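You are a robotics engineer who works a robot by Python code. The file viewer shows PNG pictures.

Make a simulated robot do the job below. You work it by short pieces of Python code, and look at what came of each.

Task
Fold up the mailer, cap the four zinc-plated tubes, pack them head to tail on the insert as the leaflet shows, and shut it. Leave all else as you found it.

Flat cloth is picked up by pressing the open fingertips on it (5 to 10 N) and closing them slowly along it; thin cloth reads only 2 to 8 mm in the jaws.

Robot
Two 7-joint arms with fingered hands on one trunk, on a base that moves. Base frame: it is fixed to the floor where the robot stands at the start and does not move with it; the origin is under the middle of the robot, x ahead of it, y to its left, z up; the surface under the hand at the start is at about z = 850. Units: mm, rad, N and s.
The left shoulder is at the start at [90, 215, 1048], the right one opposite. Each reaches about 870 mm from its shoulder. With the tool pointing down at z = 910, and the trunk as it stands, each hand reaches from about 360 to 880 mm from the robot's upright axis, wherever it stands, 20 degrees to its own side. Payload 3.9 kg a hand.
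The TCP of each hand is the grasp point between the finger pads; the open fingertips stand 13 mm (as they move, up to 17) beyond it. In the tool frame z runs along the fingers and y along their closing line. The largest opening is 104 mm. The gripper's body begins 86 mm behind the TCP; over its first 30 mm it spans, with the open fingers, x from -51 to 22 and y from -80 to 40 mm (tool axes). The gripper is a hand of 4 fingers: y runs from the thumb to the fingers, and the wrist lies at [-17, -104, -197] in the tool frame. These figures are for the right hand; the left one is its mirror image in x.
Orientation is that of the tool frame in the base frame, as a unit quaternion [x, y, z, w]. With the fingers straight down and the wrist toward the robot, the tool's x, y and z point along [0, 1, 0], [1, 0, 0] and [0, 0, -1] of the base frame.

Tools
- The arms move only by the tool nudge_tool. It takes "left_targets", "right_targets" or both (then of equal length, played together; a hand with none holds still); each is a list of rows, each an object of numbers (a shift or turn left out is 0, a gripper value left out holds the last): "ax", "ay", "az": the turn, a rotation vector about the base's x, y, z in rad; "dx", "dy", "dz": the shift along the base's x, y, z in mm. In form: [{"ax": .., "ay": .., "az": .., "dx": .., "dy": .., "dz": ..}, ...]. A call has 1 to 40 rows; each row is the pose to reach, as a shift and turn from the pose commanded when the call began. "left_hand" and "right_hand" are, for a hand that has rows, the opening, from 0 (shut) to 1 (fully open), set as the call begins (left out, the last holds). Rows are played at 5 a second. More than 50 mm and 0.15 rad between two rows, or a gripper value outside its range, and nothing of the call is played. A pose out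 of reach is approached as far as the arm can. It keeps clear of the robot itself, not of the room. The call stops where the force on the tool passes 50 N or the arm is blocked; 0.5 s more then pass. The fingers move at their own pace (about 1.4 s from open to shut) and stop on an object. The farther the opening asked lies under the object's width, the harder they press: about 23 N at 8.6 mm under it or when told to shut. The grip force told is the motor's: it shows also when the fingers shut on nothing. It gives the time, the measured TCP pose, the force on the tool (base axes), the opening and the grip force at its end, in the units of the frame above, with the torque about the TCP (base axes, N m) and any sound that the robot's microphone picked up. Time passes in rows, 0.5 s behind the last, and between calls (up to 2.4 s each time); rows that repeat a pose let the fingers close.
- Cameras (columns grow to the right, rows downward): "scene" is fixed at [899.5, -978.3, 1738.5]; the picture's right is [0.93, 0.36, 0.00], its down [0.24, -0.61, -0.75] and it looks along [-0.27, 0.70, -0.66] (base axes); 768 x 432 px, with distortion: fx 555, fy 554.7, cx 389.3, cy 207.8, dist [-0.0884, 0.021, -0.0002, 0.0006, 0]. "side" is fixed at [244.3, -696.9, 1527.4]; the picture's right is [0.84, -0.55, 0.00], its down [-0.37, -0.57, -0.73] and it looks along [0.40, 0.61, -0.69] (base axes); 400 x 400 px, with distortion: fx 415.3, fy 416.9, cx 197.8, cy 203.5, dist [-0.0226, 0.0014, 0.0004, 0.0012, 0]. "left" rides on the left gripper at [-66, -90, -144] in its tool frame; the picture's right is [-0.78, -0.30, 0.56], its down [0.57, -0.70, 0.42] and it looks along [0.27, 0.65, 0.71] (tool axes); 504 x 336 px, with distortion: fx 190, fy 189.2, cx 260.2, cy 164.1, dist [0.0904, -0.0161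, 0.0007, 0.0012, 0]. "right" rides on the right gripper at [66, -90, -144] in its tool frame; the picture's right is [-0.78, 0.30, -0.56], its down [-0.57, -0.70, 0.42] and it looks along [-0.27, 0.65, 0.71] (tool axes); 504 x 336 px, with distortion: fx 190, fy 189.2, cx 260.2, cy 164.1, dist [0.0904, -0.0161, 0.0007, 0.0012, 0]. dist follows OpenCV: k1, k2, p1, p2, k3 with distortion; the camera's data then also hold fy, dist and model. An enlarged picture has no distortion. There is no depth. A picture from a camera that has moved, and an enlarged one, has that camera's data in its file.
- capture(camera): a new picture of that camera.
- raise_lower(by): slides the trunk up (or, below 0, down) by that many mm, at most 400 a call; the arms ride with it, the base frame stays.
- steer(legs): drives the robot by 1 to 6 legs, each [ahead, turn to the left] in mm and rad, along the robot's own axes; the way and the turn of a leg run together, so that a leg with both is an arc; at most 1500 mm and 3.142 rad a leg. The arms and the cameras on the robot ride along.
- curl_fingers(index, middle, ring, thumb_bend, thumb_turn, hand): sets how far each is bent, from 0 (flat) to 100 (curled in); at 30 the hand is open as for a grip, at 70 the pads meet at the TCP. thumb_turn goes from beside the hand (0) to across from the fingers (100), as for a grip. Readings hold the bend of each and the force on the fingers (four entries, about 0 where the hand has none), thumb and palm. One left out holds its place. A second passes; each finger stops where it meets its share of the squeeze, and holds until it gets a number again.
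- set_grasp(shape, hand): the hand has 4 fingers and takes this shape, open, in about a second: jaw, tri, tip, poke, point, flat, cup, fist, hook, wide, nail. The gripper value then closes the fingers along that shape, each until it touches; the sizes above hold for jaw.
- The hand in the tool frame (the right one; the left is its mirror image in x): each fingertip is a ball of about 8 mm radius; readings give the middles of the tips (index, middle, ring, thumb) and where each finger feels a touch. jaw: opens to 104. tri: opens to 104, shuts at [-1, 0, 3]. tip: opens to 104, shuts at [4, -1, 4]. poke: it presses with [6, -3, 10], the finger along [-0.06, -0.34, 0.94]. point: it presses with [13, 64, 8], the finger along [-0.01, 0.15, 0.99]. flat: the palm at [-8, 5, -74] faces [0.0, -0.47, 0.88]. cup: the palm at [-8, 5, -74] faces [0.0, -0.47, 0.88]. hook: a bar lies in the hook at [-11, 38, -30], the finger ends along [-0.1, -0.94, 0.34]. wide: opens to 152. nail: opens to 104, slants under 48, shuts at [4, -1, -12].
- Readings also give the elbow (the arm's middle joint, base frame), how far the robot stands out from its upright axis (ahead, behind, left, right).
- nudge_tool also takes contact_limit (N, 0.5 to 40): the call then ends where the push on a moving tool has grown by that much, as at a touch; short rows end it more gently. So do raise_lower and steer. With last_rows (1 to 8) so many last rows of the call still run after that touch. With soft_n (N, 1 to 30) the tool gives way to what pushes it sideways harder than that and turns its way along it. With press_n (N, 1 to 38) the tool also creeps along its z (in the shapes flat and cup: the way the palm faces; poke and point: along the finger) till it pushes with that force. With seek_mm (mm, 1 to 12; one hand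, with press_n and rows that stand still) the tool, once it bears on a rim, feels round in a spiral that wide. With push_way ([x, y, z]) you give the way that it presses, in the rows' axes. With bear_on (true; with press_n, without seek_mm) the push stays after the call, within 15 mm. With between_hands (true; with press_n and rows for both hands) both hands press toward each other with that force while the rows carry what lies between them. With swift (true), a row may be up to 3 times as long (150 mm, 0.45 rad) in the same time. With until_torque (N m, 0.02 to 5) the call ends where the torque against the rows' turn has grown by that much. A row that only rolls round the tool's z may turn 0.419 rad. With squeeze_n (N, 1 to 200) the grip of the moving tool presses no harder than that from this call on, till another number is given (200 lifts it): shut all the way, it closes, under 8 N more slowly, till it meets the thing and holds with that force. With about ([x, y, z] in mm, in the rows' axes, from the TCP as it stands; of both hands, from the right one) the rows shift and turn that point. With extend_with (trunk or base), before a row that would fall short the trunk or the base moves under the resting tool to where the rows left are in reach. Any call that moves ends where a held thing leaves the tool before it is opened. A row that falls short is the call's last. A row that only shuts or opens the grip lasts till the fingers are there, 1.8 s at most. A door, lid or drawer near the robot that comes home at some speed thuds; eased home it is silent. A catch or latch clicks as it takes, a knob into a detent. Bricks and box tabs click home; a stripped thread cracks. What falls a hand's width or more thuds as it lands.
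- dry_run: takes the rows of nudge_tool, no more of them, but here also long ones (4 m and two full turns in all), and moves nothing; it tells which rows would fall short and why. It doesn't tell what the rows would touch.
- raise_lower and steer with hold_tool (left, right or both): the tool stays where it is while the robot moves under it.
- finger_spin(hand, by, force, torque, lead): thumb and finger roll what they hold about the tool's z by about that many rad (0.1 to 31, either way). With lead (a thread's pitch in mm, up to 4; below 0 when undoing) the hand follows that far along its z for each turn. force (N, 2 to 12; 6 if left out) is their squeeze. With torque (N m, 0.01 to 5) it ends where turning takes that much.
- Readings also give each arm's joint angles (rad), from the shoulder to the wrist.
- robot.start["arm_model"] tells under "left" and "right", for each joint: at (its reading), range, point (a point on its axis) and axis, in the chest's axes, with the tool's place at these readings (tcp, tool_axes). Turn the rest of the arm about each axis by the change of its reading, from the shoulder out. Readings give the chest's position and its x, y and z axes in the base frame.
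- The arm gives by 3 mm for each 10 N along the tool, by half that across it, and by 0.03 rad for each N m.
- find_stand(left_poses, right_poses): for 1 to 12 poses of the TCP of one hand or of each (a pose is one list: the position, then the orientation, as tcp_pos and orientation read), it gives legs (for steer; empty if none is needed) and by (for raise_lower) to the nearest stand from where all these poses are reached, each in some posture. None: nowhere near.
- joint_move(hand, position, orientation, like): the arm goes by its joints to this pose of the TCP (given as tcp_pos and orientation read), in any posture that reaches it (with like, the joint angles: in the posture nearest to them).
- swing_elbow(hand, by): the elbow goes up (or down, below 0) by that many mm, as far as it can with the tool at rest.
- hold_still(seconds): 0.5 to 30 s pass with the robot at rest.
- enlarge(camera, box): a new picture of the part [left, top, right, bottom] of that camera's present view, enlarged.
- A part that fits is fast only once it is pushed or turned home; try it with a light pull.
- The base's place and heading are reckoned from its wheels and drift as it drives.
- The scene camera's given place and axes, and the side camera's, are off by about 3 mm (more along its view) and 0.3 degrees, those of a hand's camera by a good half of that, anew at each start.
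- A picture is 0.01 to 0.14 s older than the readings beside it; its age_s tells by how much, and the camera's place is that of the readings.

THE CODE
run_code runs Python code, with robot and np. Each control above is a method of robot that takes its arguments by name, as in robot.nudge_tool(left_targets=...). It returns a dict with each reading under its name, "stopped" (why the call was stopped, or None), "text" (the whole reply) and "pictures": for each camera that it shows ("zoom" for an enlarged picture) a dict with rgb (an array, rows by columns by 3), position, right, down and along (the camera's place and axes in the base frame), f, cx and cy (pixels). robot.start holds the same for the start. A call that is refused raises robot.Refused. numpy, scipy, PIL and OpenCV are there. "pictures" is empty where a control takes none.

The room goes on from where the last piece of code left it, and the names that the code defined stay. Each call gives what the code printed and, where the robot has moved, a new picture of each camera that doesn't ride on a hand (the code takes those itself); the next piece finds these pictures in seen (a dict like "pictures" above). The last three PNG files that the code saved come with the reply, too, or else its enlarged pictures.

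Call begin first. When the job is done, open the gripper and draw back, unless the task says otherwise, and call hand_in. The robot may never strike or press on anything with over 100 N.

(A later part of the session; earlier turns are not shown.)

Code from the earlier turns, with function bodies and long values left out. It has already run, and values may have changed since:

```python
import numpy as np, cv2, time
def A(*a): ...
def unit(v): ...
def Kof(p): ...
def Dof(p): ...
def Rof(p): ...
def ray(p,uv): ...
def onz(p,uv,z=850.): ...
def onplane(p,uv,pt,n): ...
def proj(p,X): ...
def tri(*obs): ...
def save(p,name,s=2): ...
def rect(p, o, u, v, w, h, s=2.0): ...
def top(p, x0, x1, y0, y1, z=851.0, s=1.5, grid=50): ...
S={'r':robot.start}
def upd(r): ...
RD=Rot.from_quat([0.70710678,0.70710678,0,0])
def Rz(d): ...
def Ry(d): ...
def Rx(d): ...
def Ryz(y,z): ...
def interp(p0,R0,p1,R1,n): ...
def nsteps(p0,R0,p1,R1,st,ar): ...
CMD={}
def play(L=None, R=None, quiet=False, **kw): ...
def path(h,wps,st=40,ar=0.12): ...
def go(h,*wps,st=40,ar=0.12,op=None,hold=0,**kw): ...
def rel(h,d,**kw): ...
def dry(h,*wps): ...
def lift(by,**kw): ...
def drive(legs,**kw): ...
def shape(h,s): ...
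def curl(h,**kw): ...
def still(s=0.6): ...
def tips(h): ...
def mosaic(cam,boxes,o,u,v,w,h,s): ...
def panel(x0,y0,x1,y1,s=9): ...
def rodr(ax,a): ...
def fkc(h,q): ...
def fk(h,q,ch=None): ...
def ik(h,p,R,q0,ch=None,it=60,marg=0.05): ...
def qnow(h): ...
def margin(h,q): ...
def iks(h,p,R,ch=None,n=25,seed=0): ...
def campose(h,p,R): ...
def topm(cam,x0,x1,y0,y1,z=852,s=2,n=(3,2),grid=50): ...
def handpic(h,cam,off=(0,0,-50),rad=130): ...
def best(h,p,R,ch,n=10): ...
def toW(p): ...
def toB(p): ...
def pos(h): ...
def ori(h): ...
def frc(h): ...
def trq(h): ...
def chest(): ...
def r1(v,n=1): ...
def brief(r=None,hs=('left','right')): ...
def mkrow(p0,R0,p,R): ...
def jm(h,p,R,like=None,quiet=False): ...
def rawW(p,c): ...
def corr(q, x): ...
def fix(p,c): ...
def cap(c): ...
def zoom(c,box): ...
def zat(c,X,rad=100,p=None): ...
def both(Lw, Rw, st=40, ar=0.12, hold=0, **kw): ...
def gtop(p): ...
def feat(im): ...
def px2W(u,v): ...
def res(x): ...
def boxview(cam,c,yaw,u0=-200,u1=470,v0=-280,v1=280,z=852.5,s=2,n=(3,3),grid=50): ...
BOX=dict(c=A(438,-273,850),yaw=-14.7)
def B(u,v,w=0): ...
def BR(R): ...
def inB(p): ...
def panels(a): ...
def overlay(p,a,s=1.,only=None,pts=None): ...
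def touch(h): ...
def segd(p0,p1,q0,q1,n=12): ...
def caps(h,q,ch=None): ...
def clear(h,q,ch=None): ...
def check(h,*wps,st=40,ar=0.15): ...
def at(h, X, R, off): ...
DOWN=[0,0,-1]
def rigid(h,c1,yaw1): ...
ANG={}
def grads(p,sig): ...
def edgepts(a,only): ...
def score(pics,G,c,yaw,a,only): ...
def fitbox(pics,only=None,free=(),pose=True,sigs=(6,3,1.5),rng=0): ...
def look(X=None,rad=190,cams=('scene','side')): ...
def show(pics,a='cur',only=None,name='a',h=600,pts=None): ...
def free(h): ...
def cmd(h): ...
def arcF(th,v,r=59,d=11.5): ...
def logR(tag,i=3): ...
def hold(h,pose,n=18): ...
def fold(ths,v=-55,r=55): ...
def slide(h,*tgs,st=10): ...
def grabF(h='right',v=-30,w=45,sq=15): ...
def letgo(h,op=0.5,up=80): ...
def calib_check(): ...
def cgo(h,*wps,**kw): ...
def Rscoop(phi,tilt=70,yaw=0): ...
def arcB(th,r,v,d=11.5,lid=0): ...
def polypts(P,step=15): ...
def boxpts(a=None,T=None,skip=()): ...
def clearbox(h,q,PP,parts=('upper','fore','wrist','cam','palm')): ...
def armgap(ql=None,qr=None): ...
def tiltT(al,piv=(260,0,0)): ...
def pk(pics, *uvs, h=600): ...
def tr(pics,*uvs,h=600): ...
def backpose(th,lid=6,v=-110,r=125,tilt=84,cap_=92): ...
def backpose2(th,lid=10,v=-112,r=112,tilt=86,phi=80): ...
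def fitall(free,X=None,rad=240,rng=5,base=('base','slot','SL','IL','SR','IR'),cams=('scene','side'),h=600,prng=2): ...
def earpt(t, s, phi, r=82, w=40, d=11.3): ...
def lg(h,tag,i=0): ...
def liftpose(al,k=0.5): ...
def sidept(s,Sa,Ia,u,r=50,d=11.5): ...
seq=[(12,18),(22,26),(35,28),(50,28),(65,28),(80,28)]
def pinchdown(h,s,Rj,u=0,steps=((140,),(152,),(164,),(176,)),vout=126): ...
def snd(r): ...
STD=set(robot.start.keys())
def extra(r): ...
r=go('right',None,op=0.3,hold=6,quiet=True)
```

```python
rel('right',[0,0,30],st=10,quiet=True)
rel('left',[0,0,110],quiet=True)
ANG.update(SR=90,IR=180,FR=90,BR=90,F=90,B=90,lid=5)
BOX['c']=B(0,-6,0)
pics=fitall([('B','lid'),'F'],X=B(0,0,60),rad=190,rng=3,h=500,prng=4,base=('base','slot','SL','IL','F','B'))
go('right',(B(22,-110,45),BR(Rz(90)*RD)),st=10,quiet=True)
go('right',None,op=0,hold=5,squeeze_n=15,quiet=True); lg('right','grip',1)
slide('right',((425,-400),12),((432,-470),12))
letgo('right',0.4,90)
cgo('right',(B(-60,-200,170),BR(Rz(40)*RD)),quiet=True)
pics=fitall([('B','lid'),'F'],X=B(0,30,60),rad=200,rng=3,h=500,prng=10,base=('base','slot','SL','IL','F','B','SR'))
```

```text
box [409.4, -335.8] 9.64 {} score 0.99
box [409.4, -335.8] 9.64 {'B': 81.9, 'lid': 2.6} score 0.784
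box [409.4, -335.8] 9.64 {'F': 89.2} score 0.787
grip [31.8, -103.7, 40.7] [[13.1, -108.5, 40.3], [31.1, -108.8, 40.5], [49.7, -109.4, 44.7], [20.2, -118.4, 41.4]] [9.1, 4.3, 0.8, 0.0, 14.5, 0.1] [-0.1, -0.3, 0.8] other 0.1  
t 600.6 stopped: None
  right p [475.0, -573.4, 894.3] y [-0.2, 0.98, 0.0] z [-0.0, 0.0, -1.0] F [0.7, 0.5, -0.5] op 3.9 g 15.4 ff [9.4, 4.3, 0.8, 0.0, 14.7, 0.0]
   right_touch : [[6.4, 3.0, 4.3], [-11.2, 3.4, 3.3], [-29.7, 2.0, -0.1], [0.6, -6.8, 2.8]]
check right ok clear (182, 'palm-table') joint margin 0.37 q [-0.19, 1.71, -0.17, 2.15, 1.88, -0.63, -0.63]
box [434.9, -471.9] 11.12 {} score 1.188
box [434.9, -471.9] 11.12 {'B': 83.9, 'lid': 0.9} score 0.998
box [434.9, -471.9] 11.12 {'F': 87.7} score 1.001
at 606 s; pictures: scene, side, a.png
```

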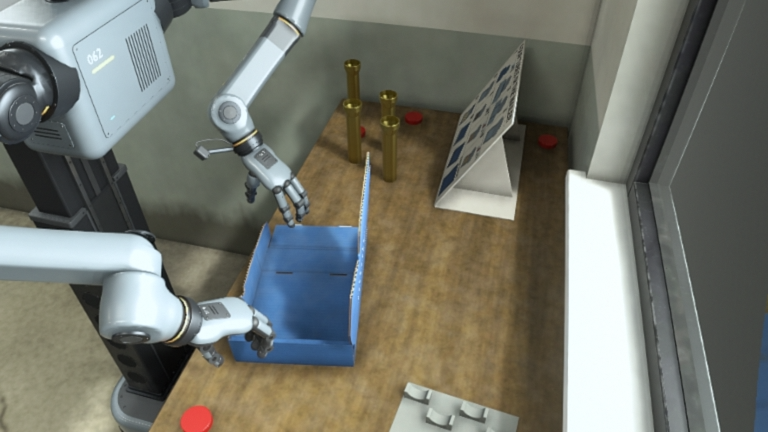

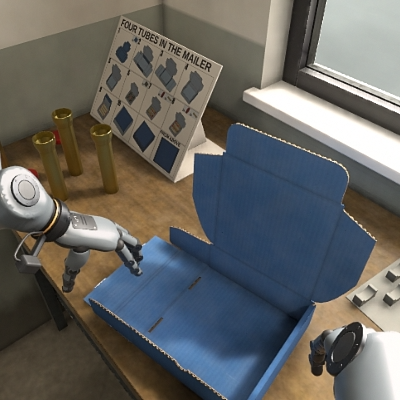

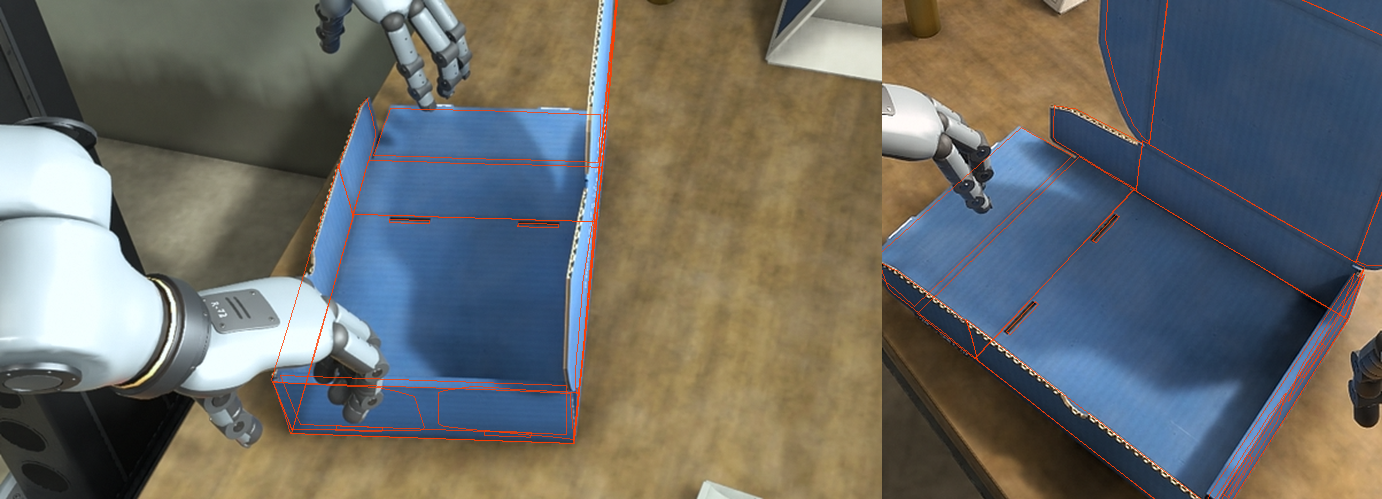

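```python
shape('left','point')
Rh=BR(Rz(30)*Ry(3)*RD)
cgo('right',(B(-90,-48,120),Rh),op=1,hold=2,quiet=True)
cgo('right',(B(-90,-48,45),Rh),quiet=True)
hold('right',(B(-90,-48,15),Rh),16)
print(S['r']['left_fingertips'],qnow('left'))
IDXL=A(S['r']['left_fingertips'][0])*[-1,1,1]
Rp=BR(Rz(-15)*Ry(18)*RD); Rp2=BR(Rz(-65)*Ry(15)*RD)
wb=[at('left',earpt(1,1,-10,r=88,w=130),Rp,IDXL),at('left',earpt(1,1,-10,r=88),Rp,IDXL)]
wf=[at('left',earpt(-1,1,-10,r=88,w=120),Rp2,IDXL),at('left',earpt(-1,1,-10,r=88),Rp2,IDXL)]
check('left',*wb,*[at('left',earpt(1,1,f),Rp,IDXL) for f in (30,60,90,125,65)],*wf,*[at('left',earpt(-1,1,f),Rp2,IDXL) for f in (30,60,90,125)])
dry('left',*wb,*[at('left',earpt(1,1,f),Rp,IDXL) for f in (30,60,90,125,65)],*wf,*[at('left',earpt(-1,1,f),Rp2,IDXL) for f in (30,60,90,125)])
```

```text
point [[-13.4, 63.2, 1.0], [11.1, -7.1, -50.3], [30.4, -10.7, -55.2], [-21.4, 32.9, -27.3]] [26.0, 96.0, 96.0, 96.0, 83.0]
check right ok clear (157, 'palm-table') joint margin 0.06 q [-0.08, 1.36, -0.62, 2.45, 0.66, -0.77, 0.4]
check right ok clear (82, 'palm-table') joint margin 0.16 q [-0.1, 1.16, -0.73, 2.26, 0.52, -0.72, 0.31]
hold right [None, [-30.4, -21.3, 2.9], None, None] [0.0, 17.5, 0.0, 0.1, 0.0, 0.1]
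[[-11.8, 60.2, 1.9], [10.7, -6.4, -56.0], [29.4, -8.8, -61.4], [-18.8, 30.5, -26.3]] [ 1.4  0.9 -2.2  2.4  0.1 -1.2  2.1]
check left IK FAIL clear (88, 'palm-table') joint margin 0.05 q [1.72, 0.55, -2.35, 2.03, 0.44, -0.45, 1.65]
left hand would fall short: row 8 (row 8: joint 3, 4 at its end (1 is at the shoulder); short by 40.0 mm and 0.192 rad; another posture of the arm reaches the last pose; with extend_with the robot looks for a place from which the rows are in reach)
left fingertips at the last pose, as now bent (base frame): [[438.0, -352.0, 890.0], [421.0, -301.0, 963.0], [434.0, -287.0, 969.0], [418.0, -342.0, 925.0]]
at 617 s; pictures: scene, side
```

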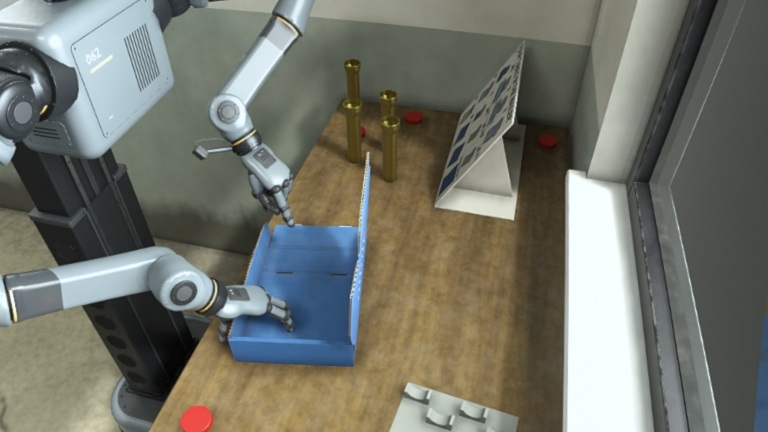

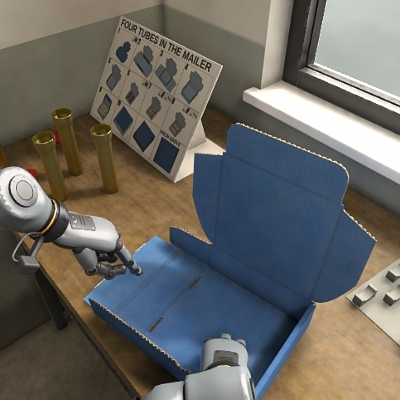

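```python
cgo('left',at('left',B(40,215,130),BR(Rz(-40)*Ry(10)*RD),IDXL),quiet=True); print(qnow('left'),toW(S['r']['left_elbow']))
for i in range(2):
    r=upd(robot.swing_elbow(hand='left',by=-70)); print(qnow('left'),toW(r['left_elbow']),clear('left',qnow('left')),extra(r))
check('left',*wb,*[at('left',earpt(1,1,f),Rp,IDXL) for f in (30,60,90,125,65)],*wf,*[at('left',earpt(-1,1,f),Rp2,IDXL) for f in (30,60,90,125)])
dry('left',*wb,*[at('left',earpt(1,1,f),Rp,IDXL) for f in (30,60,90,125,65)],*wf,*[at('left',earpt(-1,1,f),Rp2,IDXL) for f in (30,60,90,125)])
```

```text
check left ok clear (155, 'palm-table') joint margin 0.06 q [1.69, 1.26, -2.33, 2.39, 0.43, -0.64, 1.54]
[ 1.6  1.3 -2.3  2.4  0.5 -0.7  1.5] [ 244.5   92.1 1417.8]
[ 1.2  1.4 -1.8  2.4  0.6 -0.8  1.2] [ 211.2  124.3 1351.9] (170, 'palm-tubeA') {}
[ 0.7  1.3 -1.3  2.4  0.6 -1.   1. ] [ 178.1  133.  1284.1] (169, 'palm-tubeA') {}
check left IK FAIL clear (88, 'palm-table') joint margin 0.05 q [-0.22, -0.35, -0.57, 1.86, -0.21, -1.52, -0.56]
left hand would fall short: row 8, 9 (row 8: the arm would meet the robot's body; short by 27.0 mm and 0.14 rad; another posture of the arm reaches the last pose; with extend_with the robot looks for a place from which the rows are in reach)
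left fingertips at the last pose, as now bent (base frame): [[436.0, -356.0, 889.0], [418.0, -304.0, 962.0], [432.0, -291.0, 969.0], [416.0, -345.0, 924.0]]
at 623 s; pictures: scene, side
```

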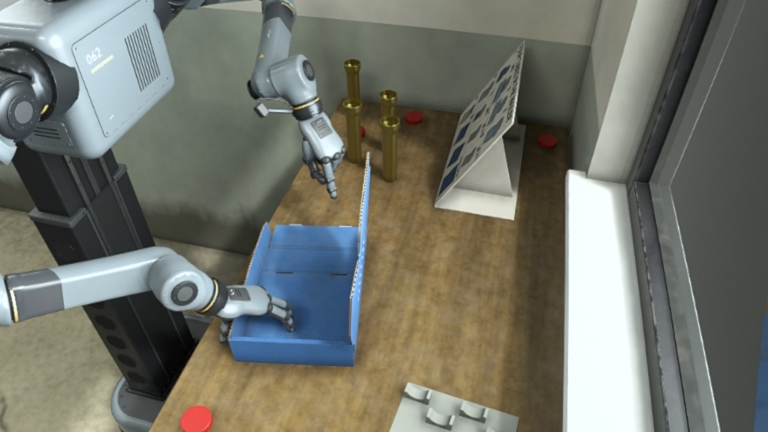

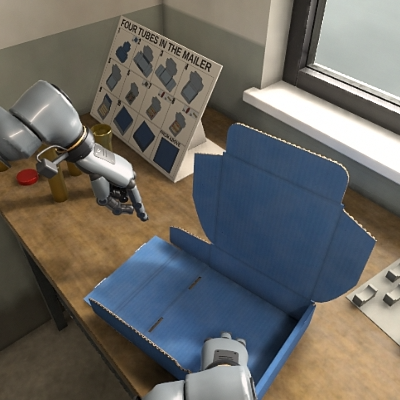

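```python
rel('right',[0,0,14],quiet=True)
r=upd(robot.raise_lower(by=100,hold_tool='both')); CMD.clear(); print(qnow('left'),qnow('right'),chest()[0])
hold('right',(B(-90,-48,15),Rh),16)
Rp2=BR(Rz(-70)*Ry(15)*RD)
wf=[at('left',earpt(-1,1,-10,r=88,w=110),Rp2,IDXL),at('left',earpt(-1,1,-10,r=88),Rp2,IDXL)]
check('left',*wb,*[at('left',earpt(1,1,f),Rp,IDXL) for f in (30,60,90,125,65)],*wf,*[at('left',earpt(-1,1,f),Rp2,IDXL) for f in (30,60,90,125)])
dry('left',*wb,*[at('left',earpt(1,1,f),Rp,IDXL) for f in (30,60,90,125,65)],*wf,*[at('left',earpt(-1,1,f),Rp2,IDXL) for f in (30,60,90,125)])
```

```text
[ 0.6  1.1 -1.4  2.2  0.4 -0.9  1. ] [-0.1  0.9 -0.9  1.9  0.4 -0.5  0.2] [ -29.9 -340.9 1433.2]
hold right [None, [-31.6, -23.4, 2.3], None, None] [0.1, 16.7, 0.0, 0.0, 0.1, 0.0]
check left ok clear (88, 'palm-table') joint margin 0.14 q [0.83, 0.64, -1.66, 1.78, 0.57, -0.8, 0.65]
every row is in reach
left fingertips at the last pose, as now bent (base frame): [[436.0, -353.0, 890.0], [423.0, -300.0, 964.0], [438.0, -288.0, 970.0], [417.0, -341.0, 925.0]]
at 629 s; pictures: scene, side
```

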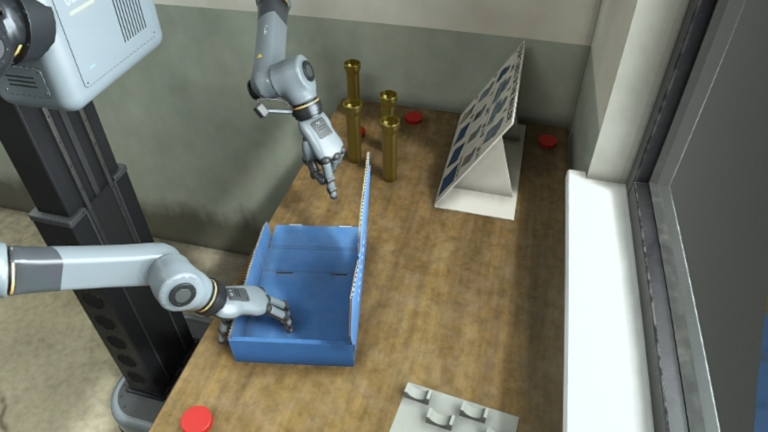

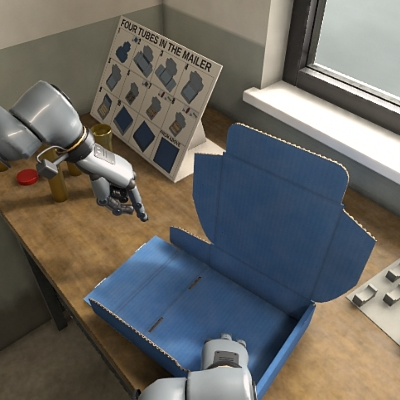

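```python
cgo('left',*wb,quiet=True); lg('left','start')
for f0,f1 in ((0,30),(45,75),(90,105),(115,128)):
    go('left',*[at('left',earpt(1,1,f),Rp,IDXL) for f in (f0,(f0+f1)/2,f1)],st=8,quiet=True); lg('left',f1)
print(armgap())
go('left',*[at('left',earpt(1,1,f),Rp,IDXL) for f in (110,95,80,65)],st=10,quiet=True); lg('left','back')
go('left',at('left',earpt(1,1,65,w=110),Rp,IDXL),quiet=True)
cgo('left',*wf,quiet=True); lg('left','start')
for f0,f1 in ((0,30),(45,75),(90,105),(115,129)):
    go('left',*[at('left',earpt(-1,1,f),Rp2,IDXL) for f in (f0,(f0+f1)/2,f1)],st=8,quiet=True); lg('left',f1)
go('left',*[at('left',earpt(-1,1,f),Rp2,IDXL) for f in (110,95,80,65)],st=10,quiet=True); lg('left','back')
go('left',at('left',earpt(-1,1,65,w=110),Rp2,IDXL),quiet=True)
cgo('left',(B(-55,250,120),BR(Rz(-70)*Ry(-10)*RD)),quiet=True)
shape('left','nail'); go('left',None,op=0.42,hold=5,quiet=True); curl('left',index=0,middle=0,ring=0); still(8); print(S['r']['left_fingertips'])
ANG.update(FL=86,BL=86)
pics=fitall(['FL','BL','B','F'],X=B(0,60,40),rad=170,rng=6,h=500,prng=3,base=('base','slot','SL','IL','F','B','SR'))
```

```text
check left ok clear (88, 'palm-table') joint margin 0.4 q [0.67, 0.72, -1.34, 1.62, 0.55, -1.03, 1.22]
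start [135.9, 194.3, 40.9] None [0.0, 0.0, 0.1, 0.1, 0.0, 0.1] [0.2, -0.2, -0.5] other 16.4  
30 [84.9, 183.8, 42.1] [[80.4, 179.2, 64.3], None, None, None] [0.7, 0.1, 0.0, 0.0, 0.1, 0.1] [0.5, 1.0, -0.5] other 16.5  
75 [35.1, 140.0, 43.0] [[34.8, 132.4, 64.3], None, None, None] [0.5, 0.0, 0.0, 0.1, 0.1, 0.0] [0.6, 0.9, -0.4] other 16.1  
105 [29.5, 98.6, 39.0] [[34.2, 90.3, 54.2], None, None, None] [0.4, 0.0, 0.0, 0.0, 0.0, 0.0] [0.2, 0.5, -0.3] other 16.2  
128 [39.0, 65.3, 41.7] [[47.4, 58.4, 57.8], None, None, None] [0.6, 0.0, 0.0, 0.0, 0.1, 0.0] [0.8, 0.4, -0.1] other 16.1  
(83, 'cam-palm')
back [42.4, 152.7, 42.4] None [0.0, 0.1, 0.0, 0.0, 0.0, 0.0] [-0.3, 0.4, -0.1] other 15.5  
check left ok clear (88, 'palm-table') joint margin 0.14 q [0.51, 1.01, -1.67, 2.14, 0.17, -0.79, 0.71]
start [-132.0, 191.8, 43.2] None [0.0, 0.0, 0.1, 0.0, 0.0, 0.0] [-0.1, -0.7, 0.4] other 15.2  
30 [-76.4, 184.0, 37.9] [[-68.9, 178.2, 57.3], None, None, None] [0.6, 0.0, 0.0, 0.0, 0.0, 0.1] [0.2, -0.1, -0.7] other 15.0  
75 [-30.3, 140.6, 39.3] [[-28.4, 132.0, 56.7], None, None, None] [0.4, 0.0, 0.0, 0.1, 0.1, 0.1] [0.7, 0.3, 0.5] other 15.3  
105 [-28.8, 94.3, 39.1] [[-31.0, 84.9, 55.1], None, None, None] [0.4, 0.0, 0.0, 0.0, 0.0, 0.1] [0.0, 1.0, 0.1] other 15.1  
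129 [-40.2, 64.8, 41.8] [[-45.3, 56.0, 57.9], None, None, None] [0.4, 0.1, 0.1, 0.0, 0.0, 0.0] [0.1, 0.7, 0.8] other 15.5  
back [-38.8, 151.7, 40.4] None [0.0, 0.0, 0.0, 0.1, 0.0, 0.1] [0.5, 0.3, 0.3] other 15.7  
check left ok clear (160, 'palm-table') joint margin 0.33 q [0.3, 1.22, -1.34, 2.11, -0.01, -0.23, 0.74]
nail [[-11.9, 58.2, 2.7], [11.1, -4.3, -46.6], [30.4, -6.5, -55.2], [-2.8, -55.5, 2.8]] [31.0, 93.0, 95.0, 32.0, 97.0]
[[-12.4, 48.3, -6.7], [10.7, 8.7, -24.0], [29.9, 1.0, -30.6], [0.4, -31.6, -13.1]] [41.0, 79.0, 81.0, 41.0, 100.0] [0.1, 0.1, 0.0, 0.1, 0.0, 0.1]
[[-16.1, 95.6, -24.3], [10.8, 106.2, -18.9], [39.2, 97.2, -24.2], [0.4, -31.6, -13.1]]
box [436.2, -471.2] 11.17 {} score 1.039
box [436.2, -471.2] 11.17 {'FL': 86.2} score 0.829
box [436.2, -471.2] 11.17 {'BL': 87.3} score 0.833
box [436.2, -471.2] 11.17 {'B': 83.9} score 0.833
box [436.2, -471.2] 11.17 {'F': 87.9} score 0.834
at 671 s; pictures: scene, side, a.png
```

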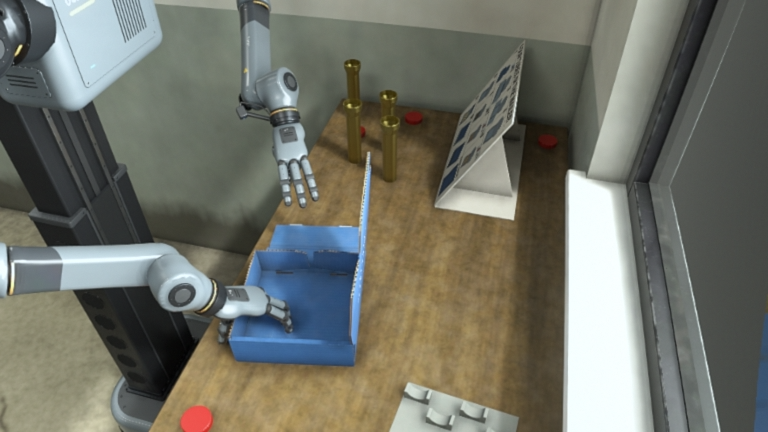

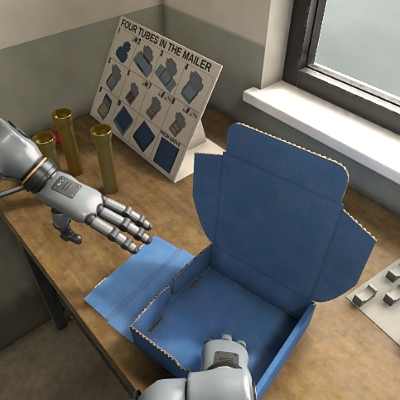

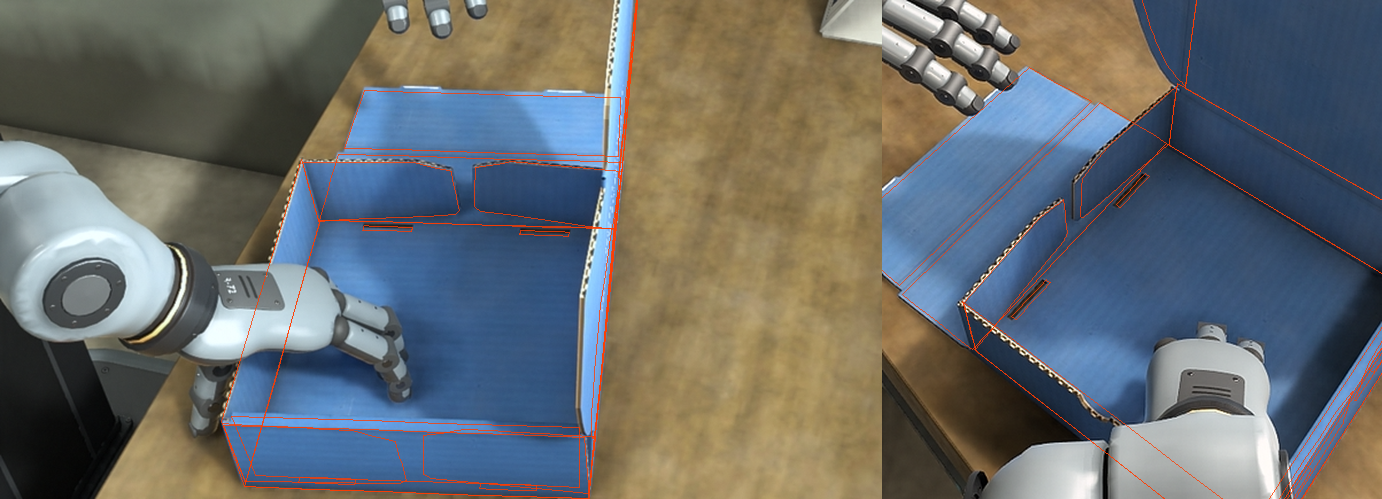

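```python
THBL=A(S['r']['left_fingertips'][3])*[-1,1,1]
Rt=BR(Rz(-75)*Ry(-22)*RD)
cgo('left',at('left',B(-50,285,60),Rt,THBL),at('left',B(-50,278,13.5),Rt,THBL),quiet=True); print([r1(inB(t)) for t in tips('left')],clear('left',qnow('left')))
rel('right',[0,0,30],quiet=True)
cgo('right',(B(-112,18,47),BR(RD)),quiet=True)
go('right',None,op=0.4,hold=4,quiet=True)
go('right',None,op=0,hold=6,squeeze_n=23,quiet=True); print(touch('right'),S['r']['right_finger forces'],qnow('right'))
G0=inB(pos('right'))
go('right',liftpose(5),liftpose(10),liftpose(13),st=8,quiet=True)
z1=zat('left',tips('left')[3],70)
go('left',at('left',B(-50,241,13),Rt,THBL),st=6,contact_limit=3,quiet=True); lg('left','in',3)
z2=zat('left',tips('left')[3],70)
show([z1,z2],a=None,h=400)
```

```text
check left ok clear (53, 'palm-table') joint margin 0.58 q [0.12, 0.89, -1.19, 1.55, -0.07, 0.26, 0.53]
[[-36.7, 164.0, 72.1], [-7.9, 159.8, 71.5], [17.1, 176.8, 72.3], [-50.3, 278.2, 14.0]] (53, 'palm-table')
check right ok clear (78, 'palm-table') joint margin 0.55 q [-0.46, 0.43, -0.68, 1.94, -0.33, -0.77, 0.64]
[[-110.9, 23.6, 41.6], [-111.3, 6.1, 41.3], [-112.5, -13.1, 45.2], [-114.3, 16.3, 43.9]] [14.0, 5.1, 3.5, 0.0, 22.9, 0.1] [-0.5  0.4 -0.7  1.9 -0.3 -0.8  0.6]
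in [-53.8, 240.5, 12.8] [None, None, None, [-63.1, 254.7, 44.4]] [0.1, 0.1, 0.0, 0.1, 2.5, 0.0] [0.2, 2.7, 0.1] other 22.3
at 684 s; pictures: scene, side, a.png
```

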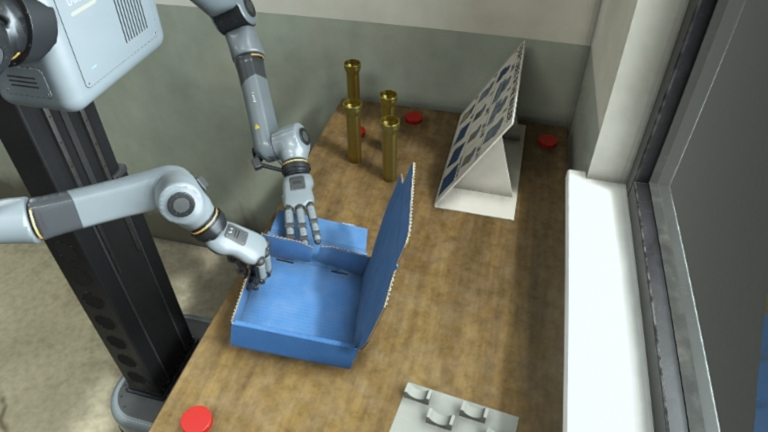

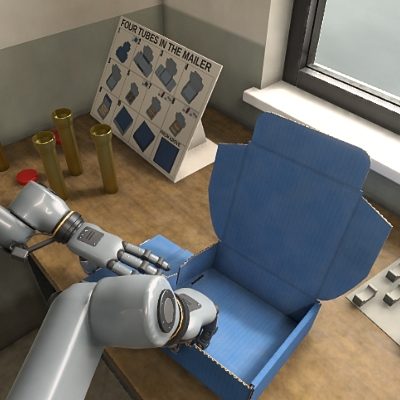

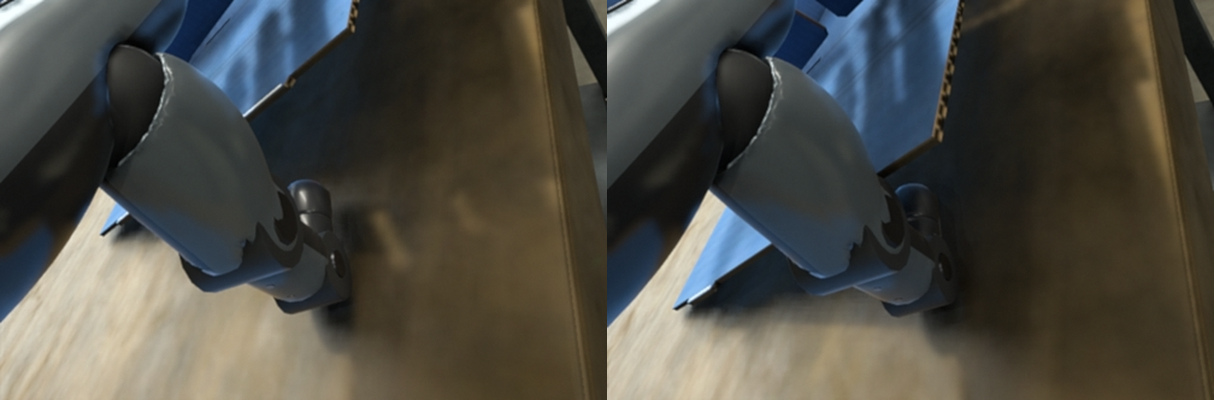

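```python
go('left',at('left',B(-50,244,13),Rt,THBL),st=4,quiet=True)
go('right',liftpose(8),liftpose(4),liftpose(0.2),st=8,quiet=True); lg('left','down',3)
go('right',None,op=1,hold=6,quiet=True)
cgo('right',(B(-90,-45,45),Rh),quiet=True)
hold('right',(B(-90,-45,15),Rh),17); lg('left','held',3)
ANG.update(SL=6,IL=8)
pics=fitall([('SL','IL')],X=B(0,80,40),rad=190,rng=4,h=500,prng=6,base=('base','slot','SR','F','B','lid'))
```

```text
down [-54.2, 241.6, 13.9] [None, None, None, [-61.1, 254.5, 26.7]] [0.1, 0.0, 0.1, 0.1, 1.0, 0.0] [-0.1, 0.3, -1.3] other 23.2  
check right ok clear (82, 'palm-table') joint margin 0.54 q [-0.11, 0.93, -0.81, 1.96, 0.43, -0.6, 0.18]
hold right [None, [-31.2, -23.7, 3.3], None, [-117.1, -62.5, 67.4]] [0.0, 17.3, 0.0, 0.0, 1.0, 0.0]
held [-55.5, 241.1, 15.1] [None, None, None, [-56.7, 238.7, 22.6]] [0.0, 0.0, 0.0, 0.0, 0.9, 0.0] [0.3, 0.5, -0.5] other 17.3  
box [438.9, -475.3] 9.93 {} score 0.987
box [438.9, -475.3] 9.93 {'SL': 9.5, 'IL': 3.9} score 0.827
at 699 s; pictures: scene, side, a.png
```

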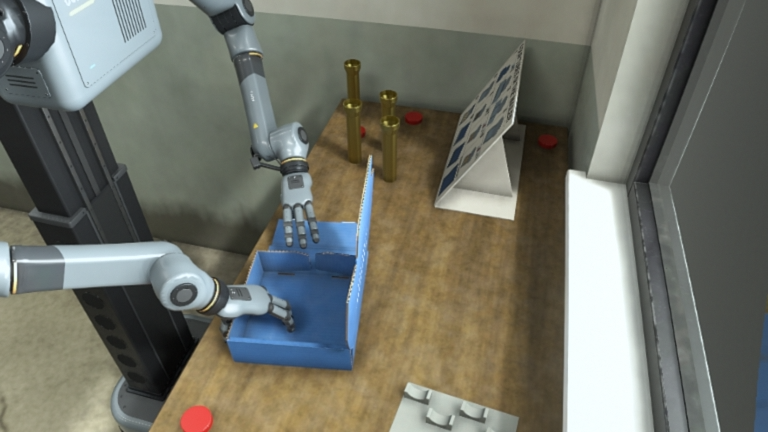

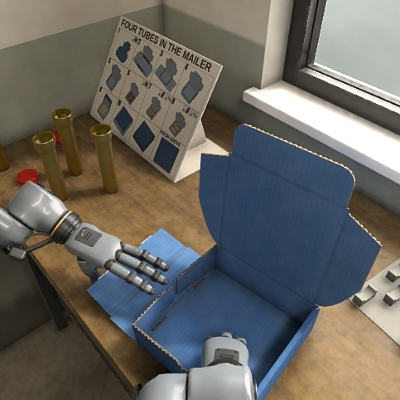

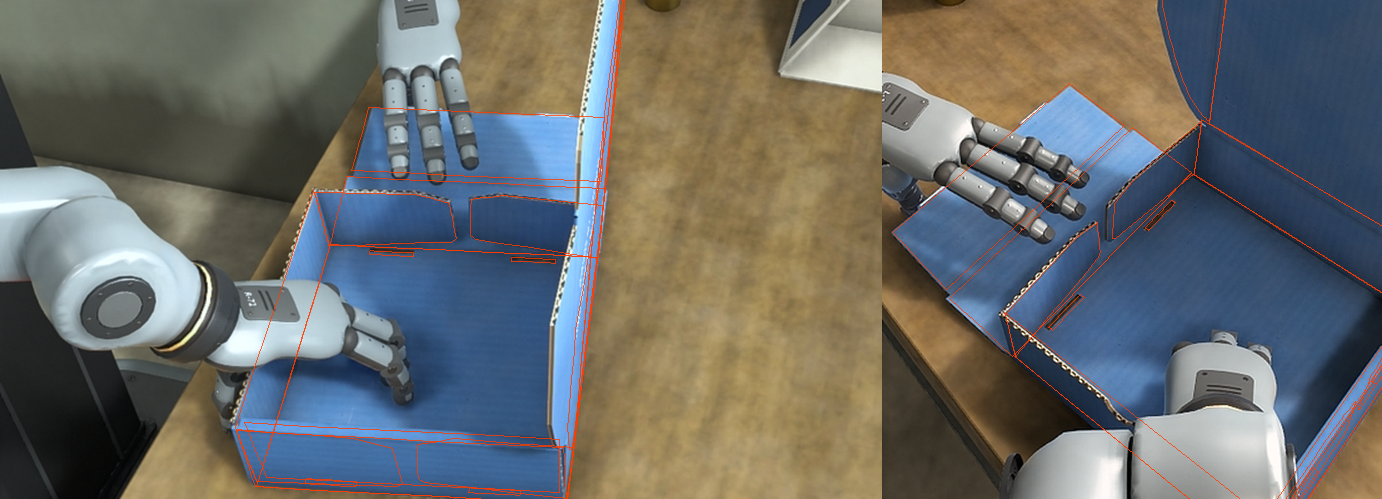

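```python
Rt=BR(Rz(-75)*Ry(-22)*RD)
check('left',*[at('left',sidept(1,a,b,-48),Rt,THBL) for a,b in seq+[(90,45),(90,100)]])
for a,b in seq:
    go('left',at('left',sidept(1,a,b,-48),Rt,THBL),st=7,ar=0.06,quiet=True); lg('left',(a,b),3)
for a,b,u_,pt in ((90,30,-35,-20),(90,50,-20,-17),(90,70,-5,-14),(90,90,0,-10),(90,103,0,-8)):
    Rt=BR(Rz(-75)*Ry(pt)*RD)
    go('left',at('left',sidept(1,a,b,u_,r=48),Rt,THBL),st=6,ar=0.06,quiet=True); lg('left',(a,b),3)
    if S['r']['left_finger forces'][4]>9 or S['r']['stopped']: break
print(armgap())
ANG.update(SL=88,IL=100)
pics=look(B(0,40,50),150); show(pics,a=None,h=500)
```

```text
check left ok clear (74, 'palm-table') joint margin 0.66 q [0.43, 0.49, -1.35, 1.53, -0.03, -0.17, 0.65]
(12, 18) [-55.6, 232.7, 34.6] [None, None, None, [-55.5, 229.9, 41.3]] [0.0, 0.0, 0.0, 0.1, 2.3, 0.0] [-0.6, 1.9, -0.6] other 16.2  
(22, 26) [-53.9, 221.8, 61.1] [None, None, None, [-56.0, 217.3, 66.5]] [0.0, 0.0, 0.0, 0.0, 1.3, 0.1] [-0.3, 0.1, -1.5] other 18.6  
(35, 28) [-54.7, 205.3, 84.5] [None, None, None, [-56.6, 199.8, 89.3]] [0.0, 0.1, 0.1, 0.0, 1.5, 0.0] [1.1, 0.1, -2.8] other 16.4  
(50, 28) [-53.2, 179.5, 106.3] [None, None, None, [-54.1, 172.9, 110.1]] [0.0, 0.1, 0.0, 0.0, 1.4, 0.1] [0.1, 0.7, -1.1] other 18.0  
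(65, 28) [-50.9, 151.7, 120.4] [None, None, None, [-53.8, 142.5, 115.5]] [0.0, 0.0, 0.0, 0.0, 1.3, 0.1] [0.5, 1.1, 0.6] other 18.0  
(80, 28) [-53.3, 118.5, 127.4] [None, None, None, [-57.9, 109.1, 121.8]] [0.0, 0.0, 0.0, 0.1, 1.1, 0.0] [-0.4, 1.4, -0.7] other 17.4  
(90, 30) [-41.6, 95.5, 125.4] [None, None, None, [-45.5, 87.9, 117.9]] [0.1, 0.1, 0.0, 0.0, 3.2, 0.1] [-0.1, 3.8, 1.1] other 17.4  
(90, 50) [-25.8, 80.7, 118.1] [None, None, None, [-29.0, 72.0, 110.6]] [0.1, 0.0, 0.0, 0.0, 3.1, 0.0] [-1.2, 1.9, 2.5] other 17.6  
(90, 70) [-10.5, 65.9, 105.9] [None, None, None, [-13.9, 58.2, 98.1]] [0.0, 0.1, 0.1, 0.0, 3.0, 0.0] [-2.2, 0.8, 3.3] other 16.6  
(90, 90) [-5.3, 57.7, 88.0] [None, None, None, [-7.4, 52.8, 79.8]] [0.0, 0.0, 0.0, 0.0, 2.4, 0.0] [-0.5, 0.9, 1.8] other 17.3  
(90, 103) [-4.2, 55.5, 75.5] [None, None, None, [-8.9, 57.1, 67.4]] [0.1, 0.1, 0.0, 0.0, 2.7, 0.0] [0.1, -0.7, 2.7] other 17.5  
(30, 'palm-palm')
at 715 s; pictures: scene, side, a.png
```

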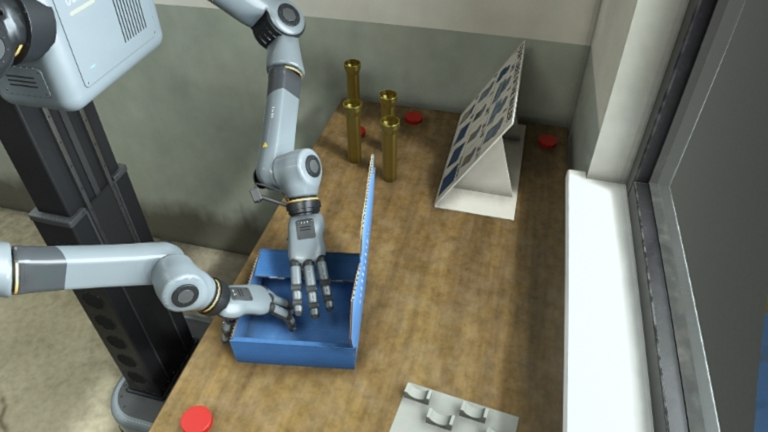

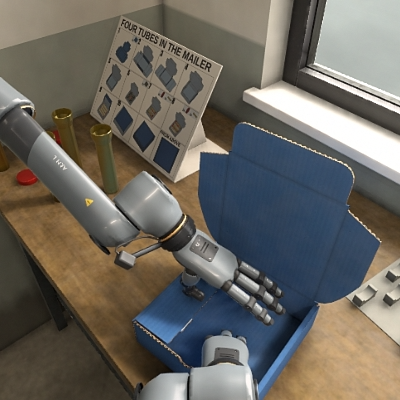

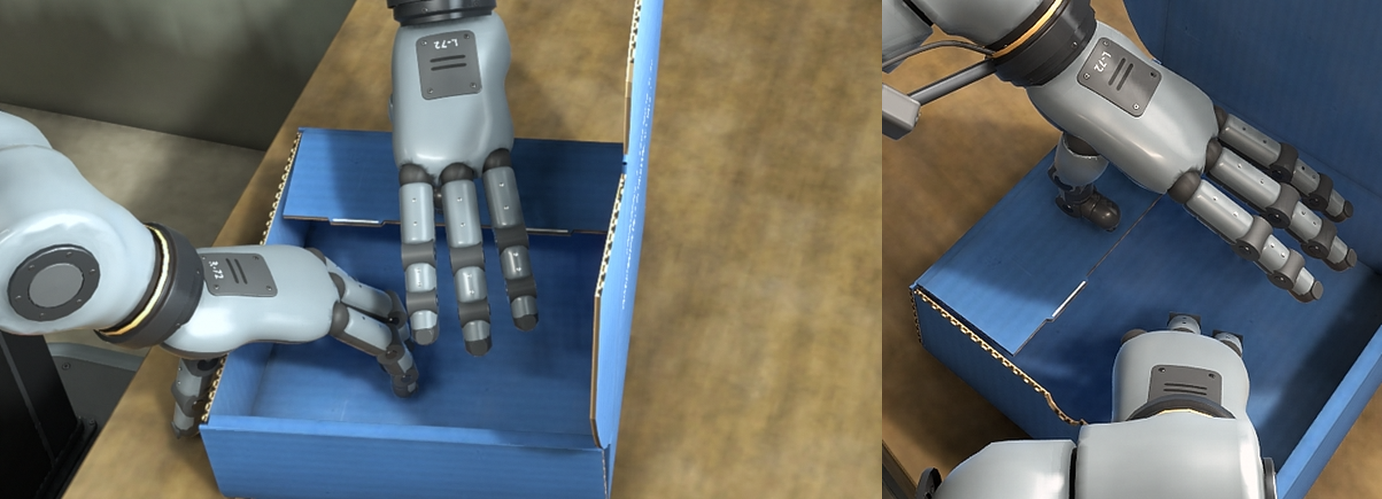

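```python
Rt=BR(Rz(-75)*Ry(-15)*RD)
for a,b in ((90,85),(86,65),(78,52),(66,44)):
    go('left',at('left',sidept(1,a,b,0,r=48),Rt,THBL),st=8,ar=0.06,quiet=True)
lg('left','off',3)
cgo('left',cmd('left')[0]+Rz(BOX['yaw']).apply([0,45,55]),quiet=True)
shape('left','jaw'); go('left',None,op=0.48,hold=6,quiet=True); print(S['r']['left_fingertips'])
ANG.update(SL=66,IL=70)
pics=fitall([('SL','IL')],X=B(0,40,60),rad=170,rng=8,h=500,prng=5,base=('base','SR','F','B','lid','DL','DR'))
```

```text
off [-2.1, 135.7, 119.1] None [0.0, 0.0, 0.1, 0.0, 0.0, 0.0] [-0.1, -0.3, -0.2] other 17.7  
check left ok clear (183, 'palm-table') joint margin 0.53 q [0.76, 1.03, -1.53, 1.99, 0.29, -0.21, 0.69]
jaw [[-13.2, 62.4, 2.1], [11.1, 61.4, 2.6], [35.4, 66.0, -1.5], [0.0, -59.0, 1.9]] [29.0, 29.0, 25.0, 31.0, 98.0]
[[-9.5, 32.8, 3.8], [11.4, 33.7, 4.7], [31.8, 33.1, 1.0], [0.2, -33.0, 2.9]]
box [442.1, -473.2] 10.75 {} score 1.003
box [442.1, -473.2] 10.75 {'SL': 68.5, 'IL': 51.3} score 0.947
at 725 s; pictures: scene, side, a.png
```

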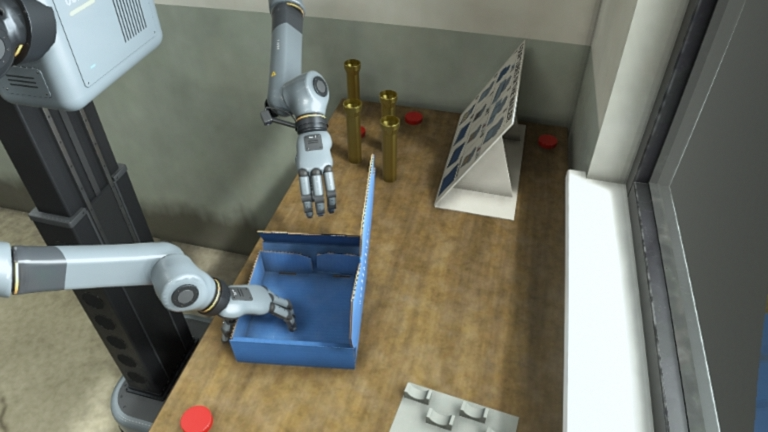

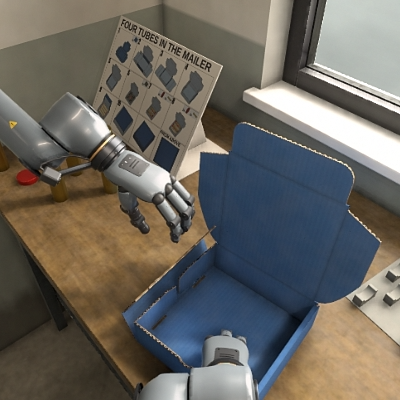

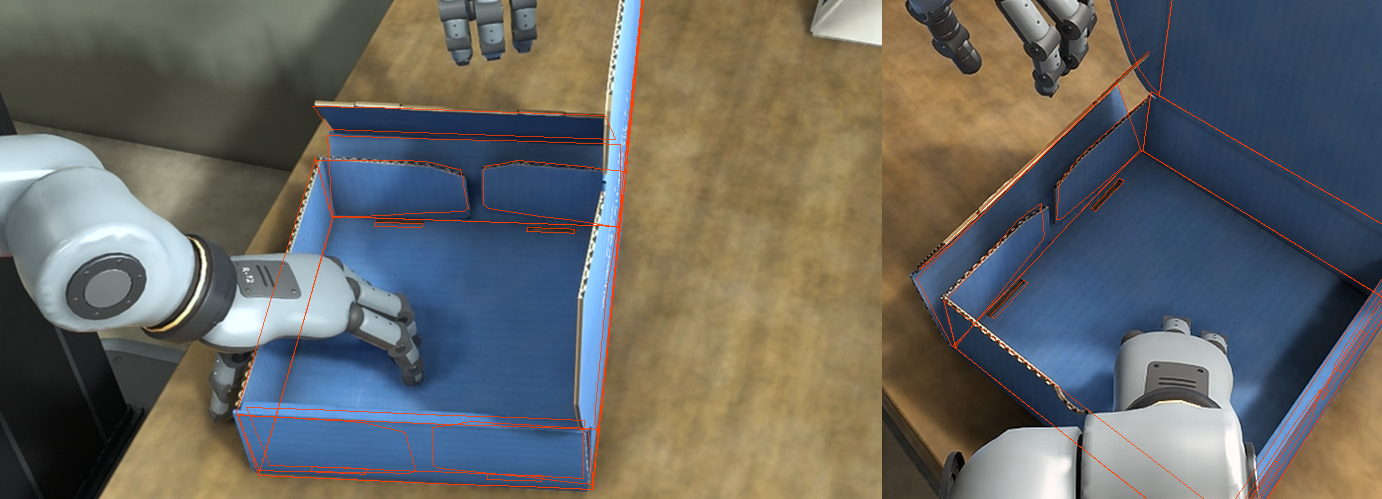

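```python
Rj=BR(Rz(-90)*RD); FML=A(S['r']['left_fingertips'][1])*[-1,1,1]
cgo('left',at('left',sidept(1,62,48,8,r=46,d=32),Rj,FML),quiet=True)
for a,b in ((66,56),(80,62),(90,72),(90,92),(90,112),(90,128)):
    cgo('left',at('left',sidept(1,a,b,8,r=47),Rj,FML),st=6,quiet=True); lg('left',(a,b),1)
print(inB(tips('left')[3]),armgap())
for vv,ww,op in ((96,48,43),(97.5,36,41),(98,26,41),(98,17.5,41)):
    r=go('left',(B(-2,vv,ww),Rj),op=op/104,st=4,quiet=True); lg('left',(vv,ww),1); print('   ',r['left_opening'],r1(inB(tips('left')[3])))
    if np.linalg.norm(frc('left'))>9: break
show([zat('scene',B(0,90,40),110),zat('side',B(0,90,40),120),zat('right',B(0,100,20),110)],a=None,h=400)
```

```text
check left ok clear (166, 'palm-table') joint margin 0.46 q [1.31, 0.95, -2.11, 1.93, 0.63, -0.09, 0.54]
check left ok clear (160, 'palm-table') joint margin 0.5 q [1.29, 0.85, -2.06, 1.87, 0.64, -0.13, 0.56]
(66, 56) [8.8, 124.5, 116.4] [None, [8.7, 104.9, 123.1], None, None] [0.1, 0.3, 0.0, 0.0, 0.1, 0.0] [-0.6, 0.6, 0.6] other 17.2  
check left ok clear (156, 'palm-table') joint margin 0.53 q [1.28, 0.76, -2.04, 1.81, 0.67, -0.16, 0.58]
(80, 62) [8.9, 92.1, 113.8] [None, [8.4, 73.8, 119.0], None, None] [0.1, 0.6, 0.1, 0.0, 0.1, 0.0] [-0.8, -0.2, 0.2] other 17.7  
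check left ok clear (144, 'palm-table') joint margin 0.55 q [1.26, 0.67, -2.02, 1.73, 0.69, -0.17, 0.59]
(90, 72) [8.7, 67.9, 100.9] [[-9.0, 67.9, 92.7], None, None, None] [1.0, 0.1, 0.0, 0.1, 0.0, 0.1] [0.0, 0.7, 0.4] other 17.5  
check left ok clear (127, 'palm-table') joint margin 0.55 q [1.23, 0.62, -2.01, 1.66, 0.69, -0.16, 0.58]
(90, 92) [8.2, 59.7, 85.9] [[-17.6, 58.5, 78.4], [8.8, 61.3, 77.1], None, None] [0.6, 1.3, 0.0, 0.0, 0.0, 0.1] [-0.5, 0.6, 1.8] other 17.6  
check left ok clear (110, 'palm-table') joint margin 0.55 q [1.19, 0.59, -2.01, 1.6, 0.68, -0.14, 0.57]
(90, 112) [8.8, 60.3, 68.0] [None, [11.5, 61.7, 57.9], None, None] [0.0, 2.8, 0.0, 0.0, 0.0, 0.0] [0.6, 0.9, 2.6] other 17.5  
check left ok clear (96, 'palm-table') joint margin 0.55 q [1.16, 0.57, -2.01, 1.56, 0.67, -0.13, 0.55]
(90, 128) [5.7, 62.7, 54.4] [None, [10.1, 63.8, 45.7], None, None] [0.1, 2.5, 0.1, 0.0, 0.1, 0.1] [0.6, -0.1, 2.2] other 17.5  
[ -5.3 129.9  54.8] (60, 'palm-palm')
(96, 48) [7.9, 64.5, 44.5] [None, [12.4, 65.3, 35.7], None, None] [0.0, 3.4, 0.1, 0.0, 0.0, 0.0] [-0.2, -0.9, 4.3] other 17.3  
    43.4 [-2.8, 125.4, 45.6]
(97.5, 36) [8.3, 66.1, 32.2] [[-10.5, 72.6, 29.5], [12.9, 67.8, 24.8], None, None] [0.4, 3.0, 0.1, 0.0, 0.0, 0.1] [-0.2, -0.5, 3.0] other 17.3  
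    42.4 [-2.1, 124.1, 35.0]
(98, 26) [9.4, 67.7, 22.4] [[-10.8, 73.3, 19.5], [12.9, 70.7, 16.7], None, None] [0.6, 2.4, 0.0, 0.0, 0.0, 0.0] [0.8, -2.0, 1.2] other 17.7  
    42.4 [-1.6, 125.0, 25.1]
(98, 17.5) [7.9, 68.0, 14.2] [[-12.5, 74.6, 12.1], [7.6, 74.4, 11.5], None, None] [0.5, 2.1, 0.0, 0.1, 0.0, 0.0] [-0.8, -2.0, 3.2] other 17.4  
    41.8 [-3.1, 125.3, 16.9]
at 738 s; pictures: scene, side, a.png
```

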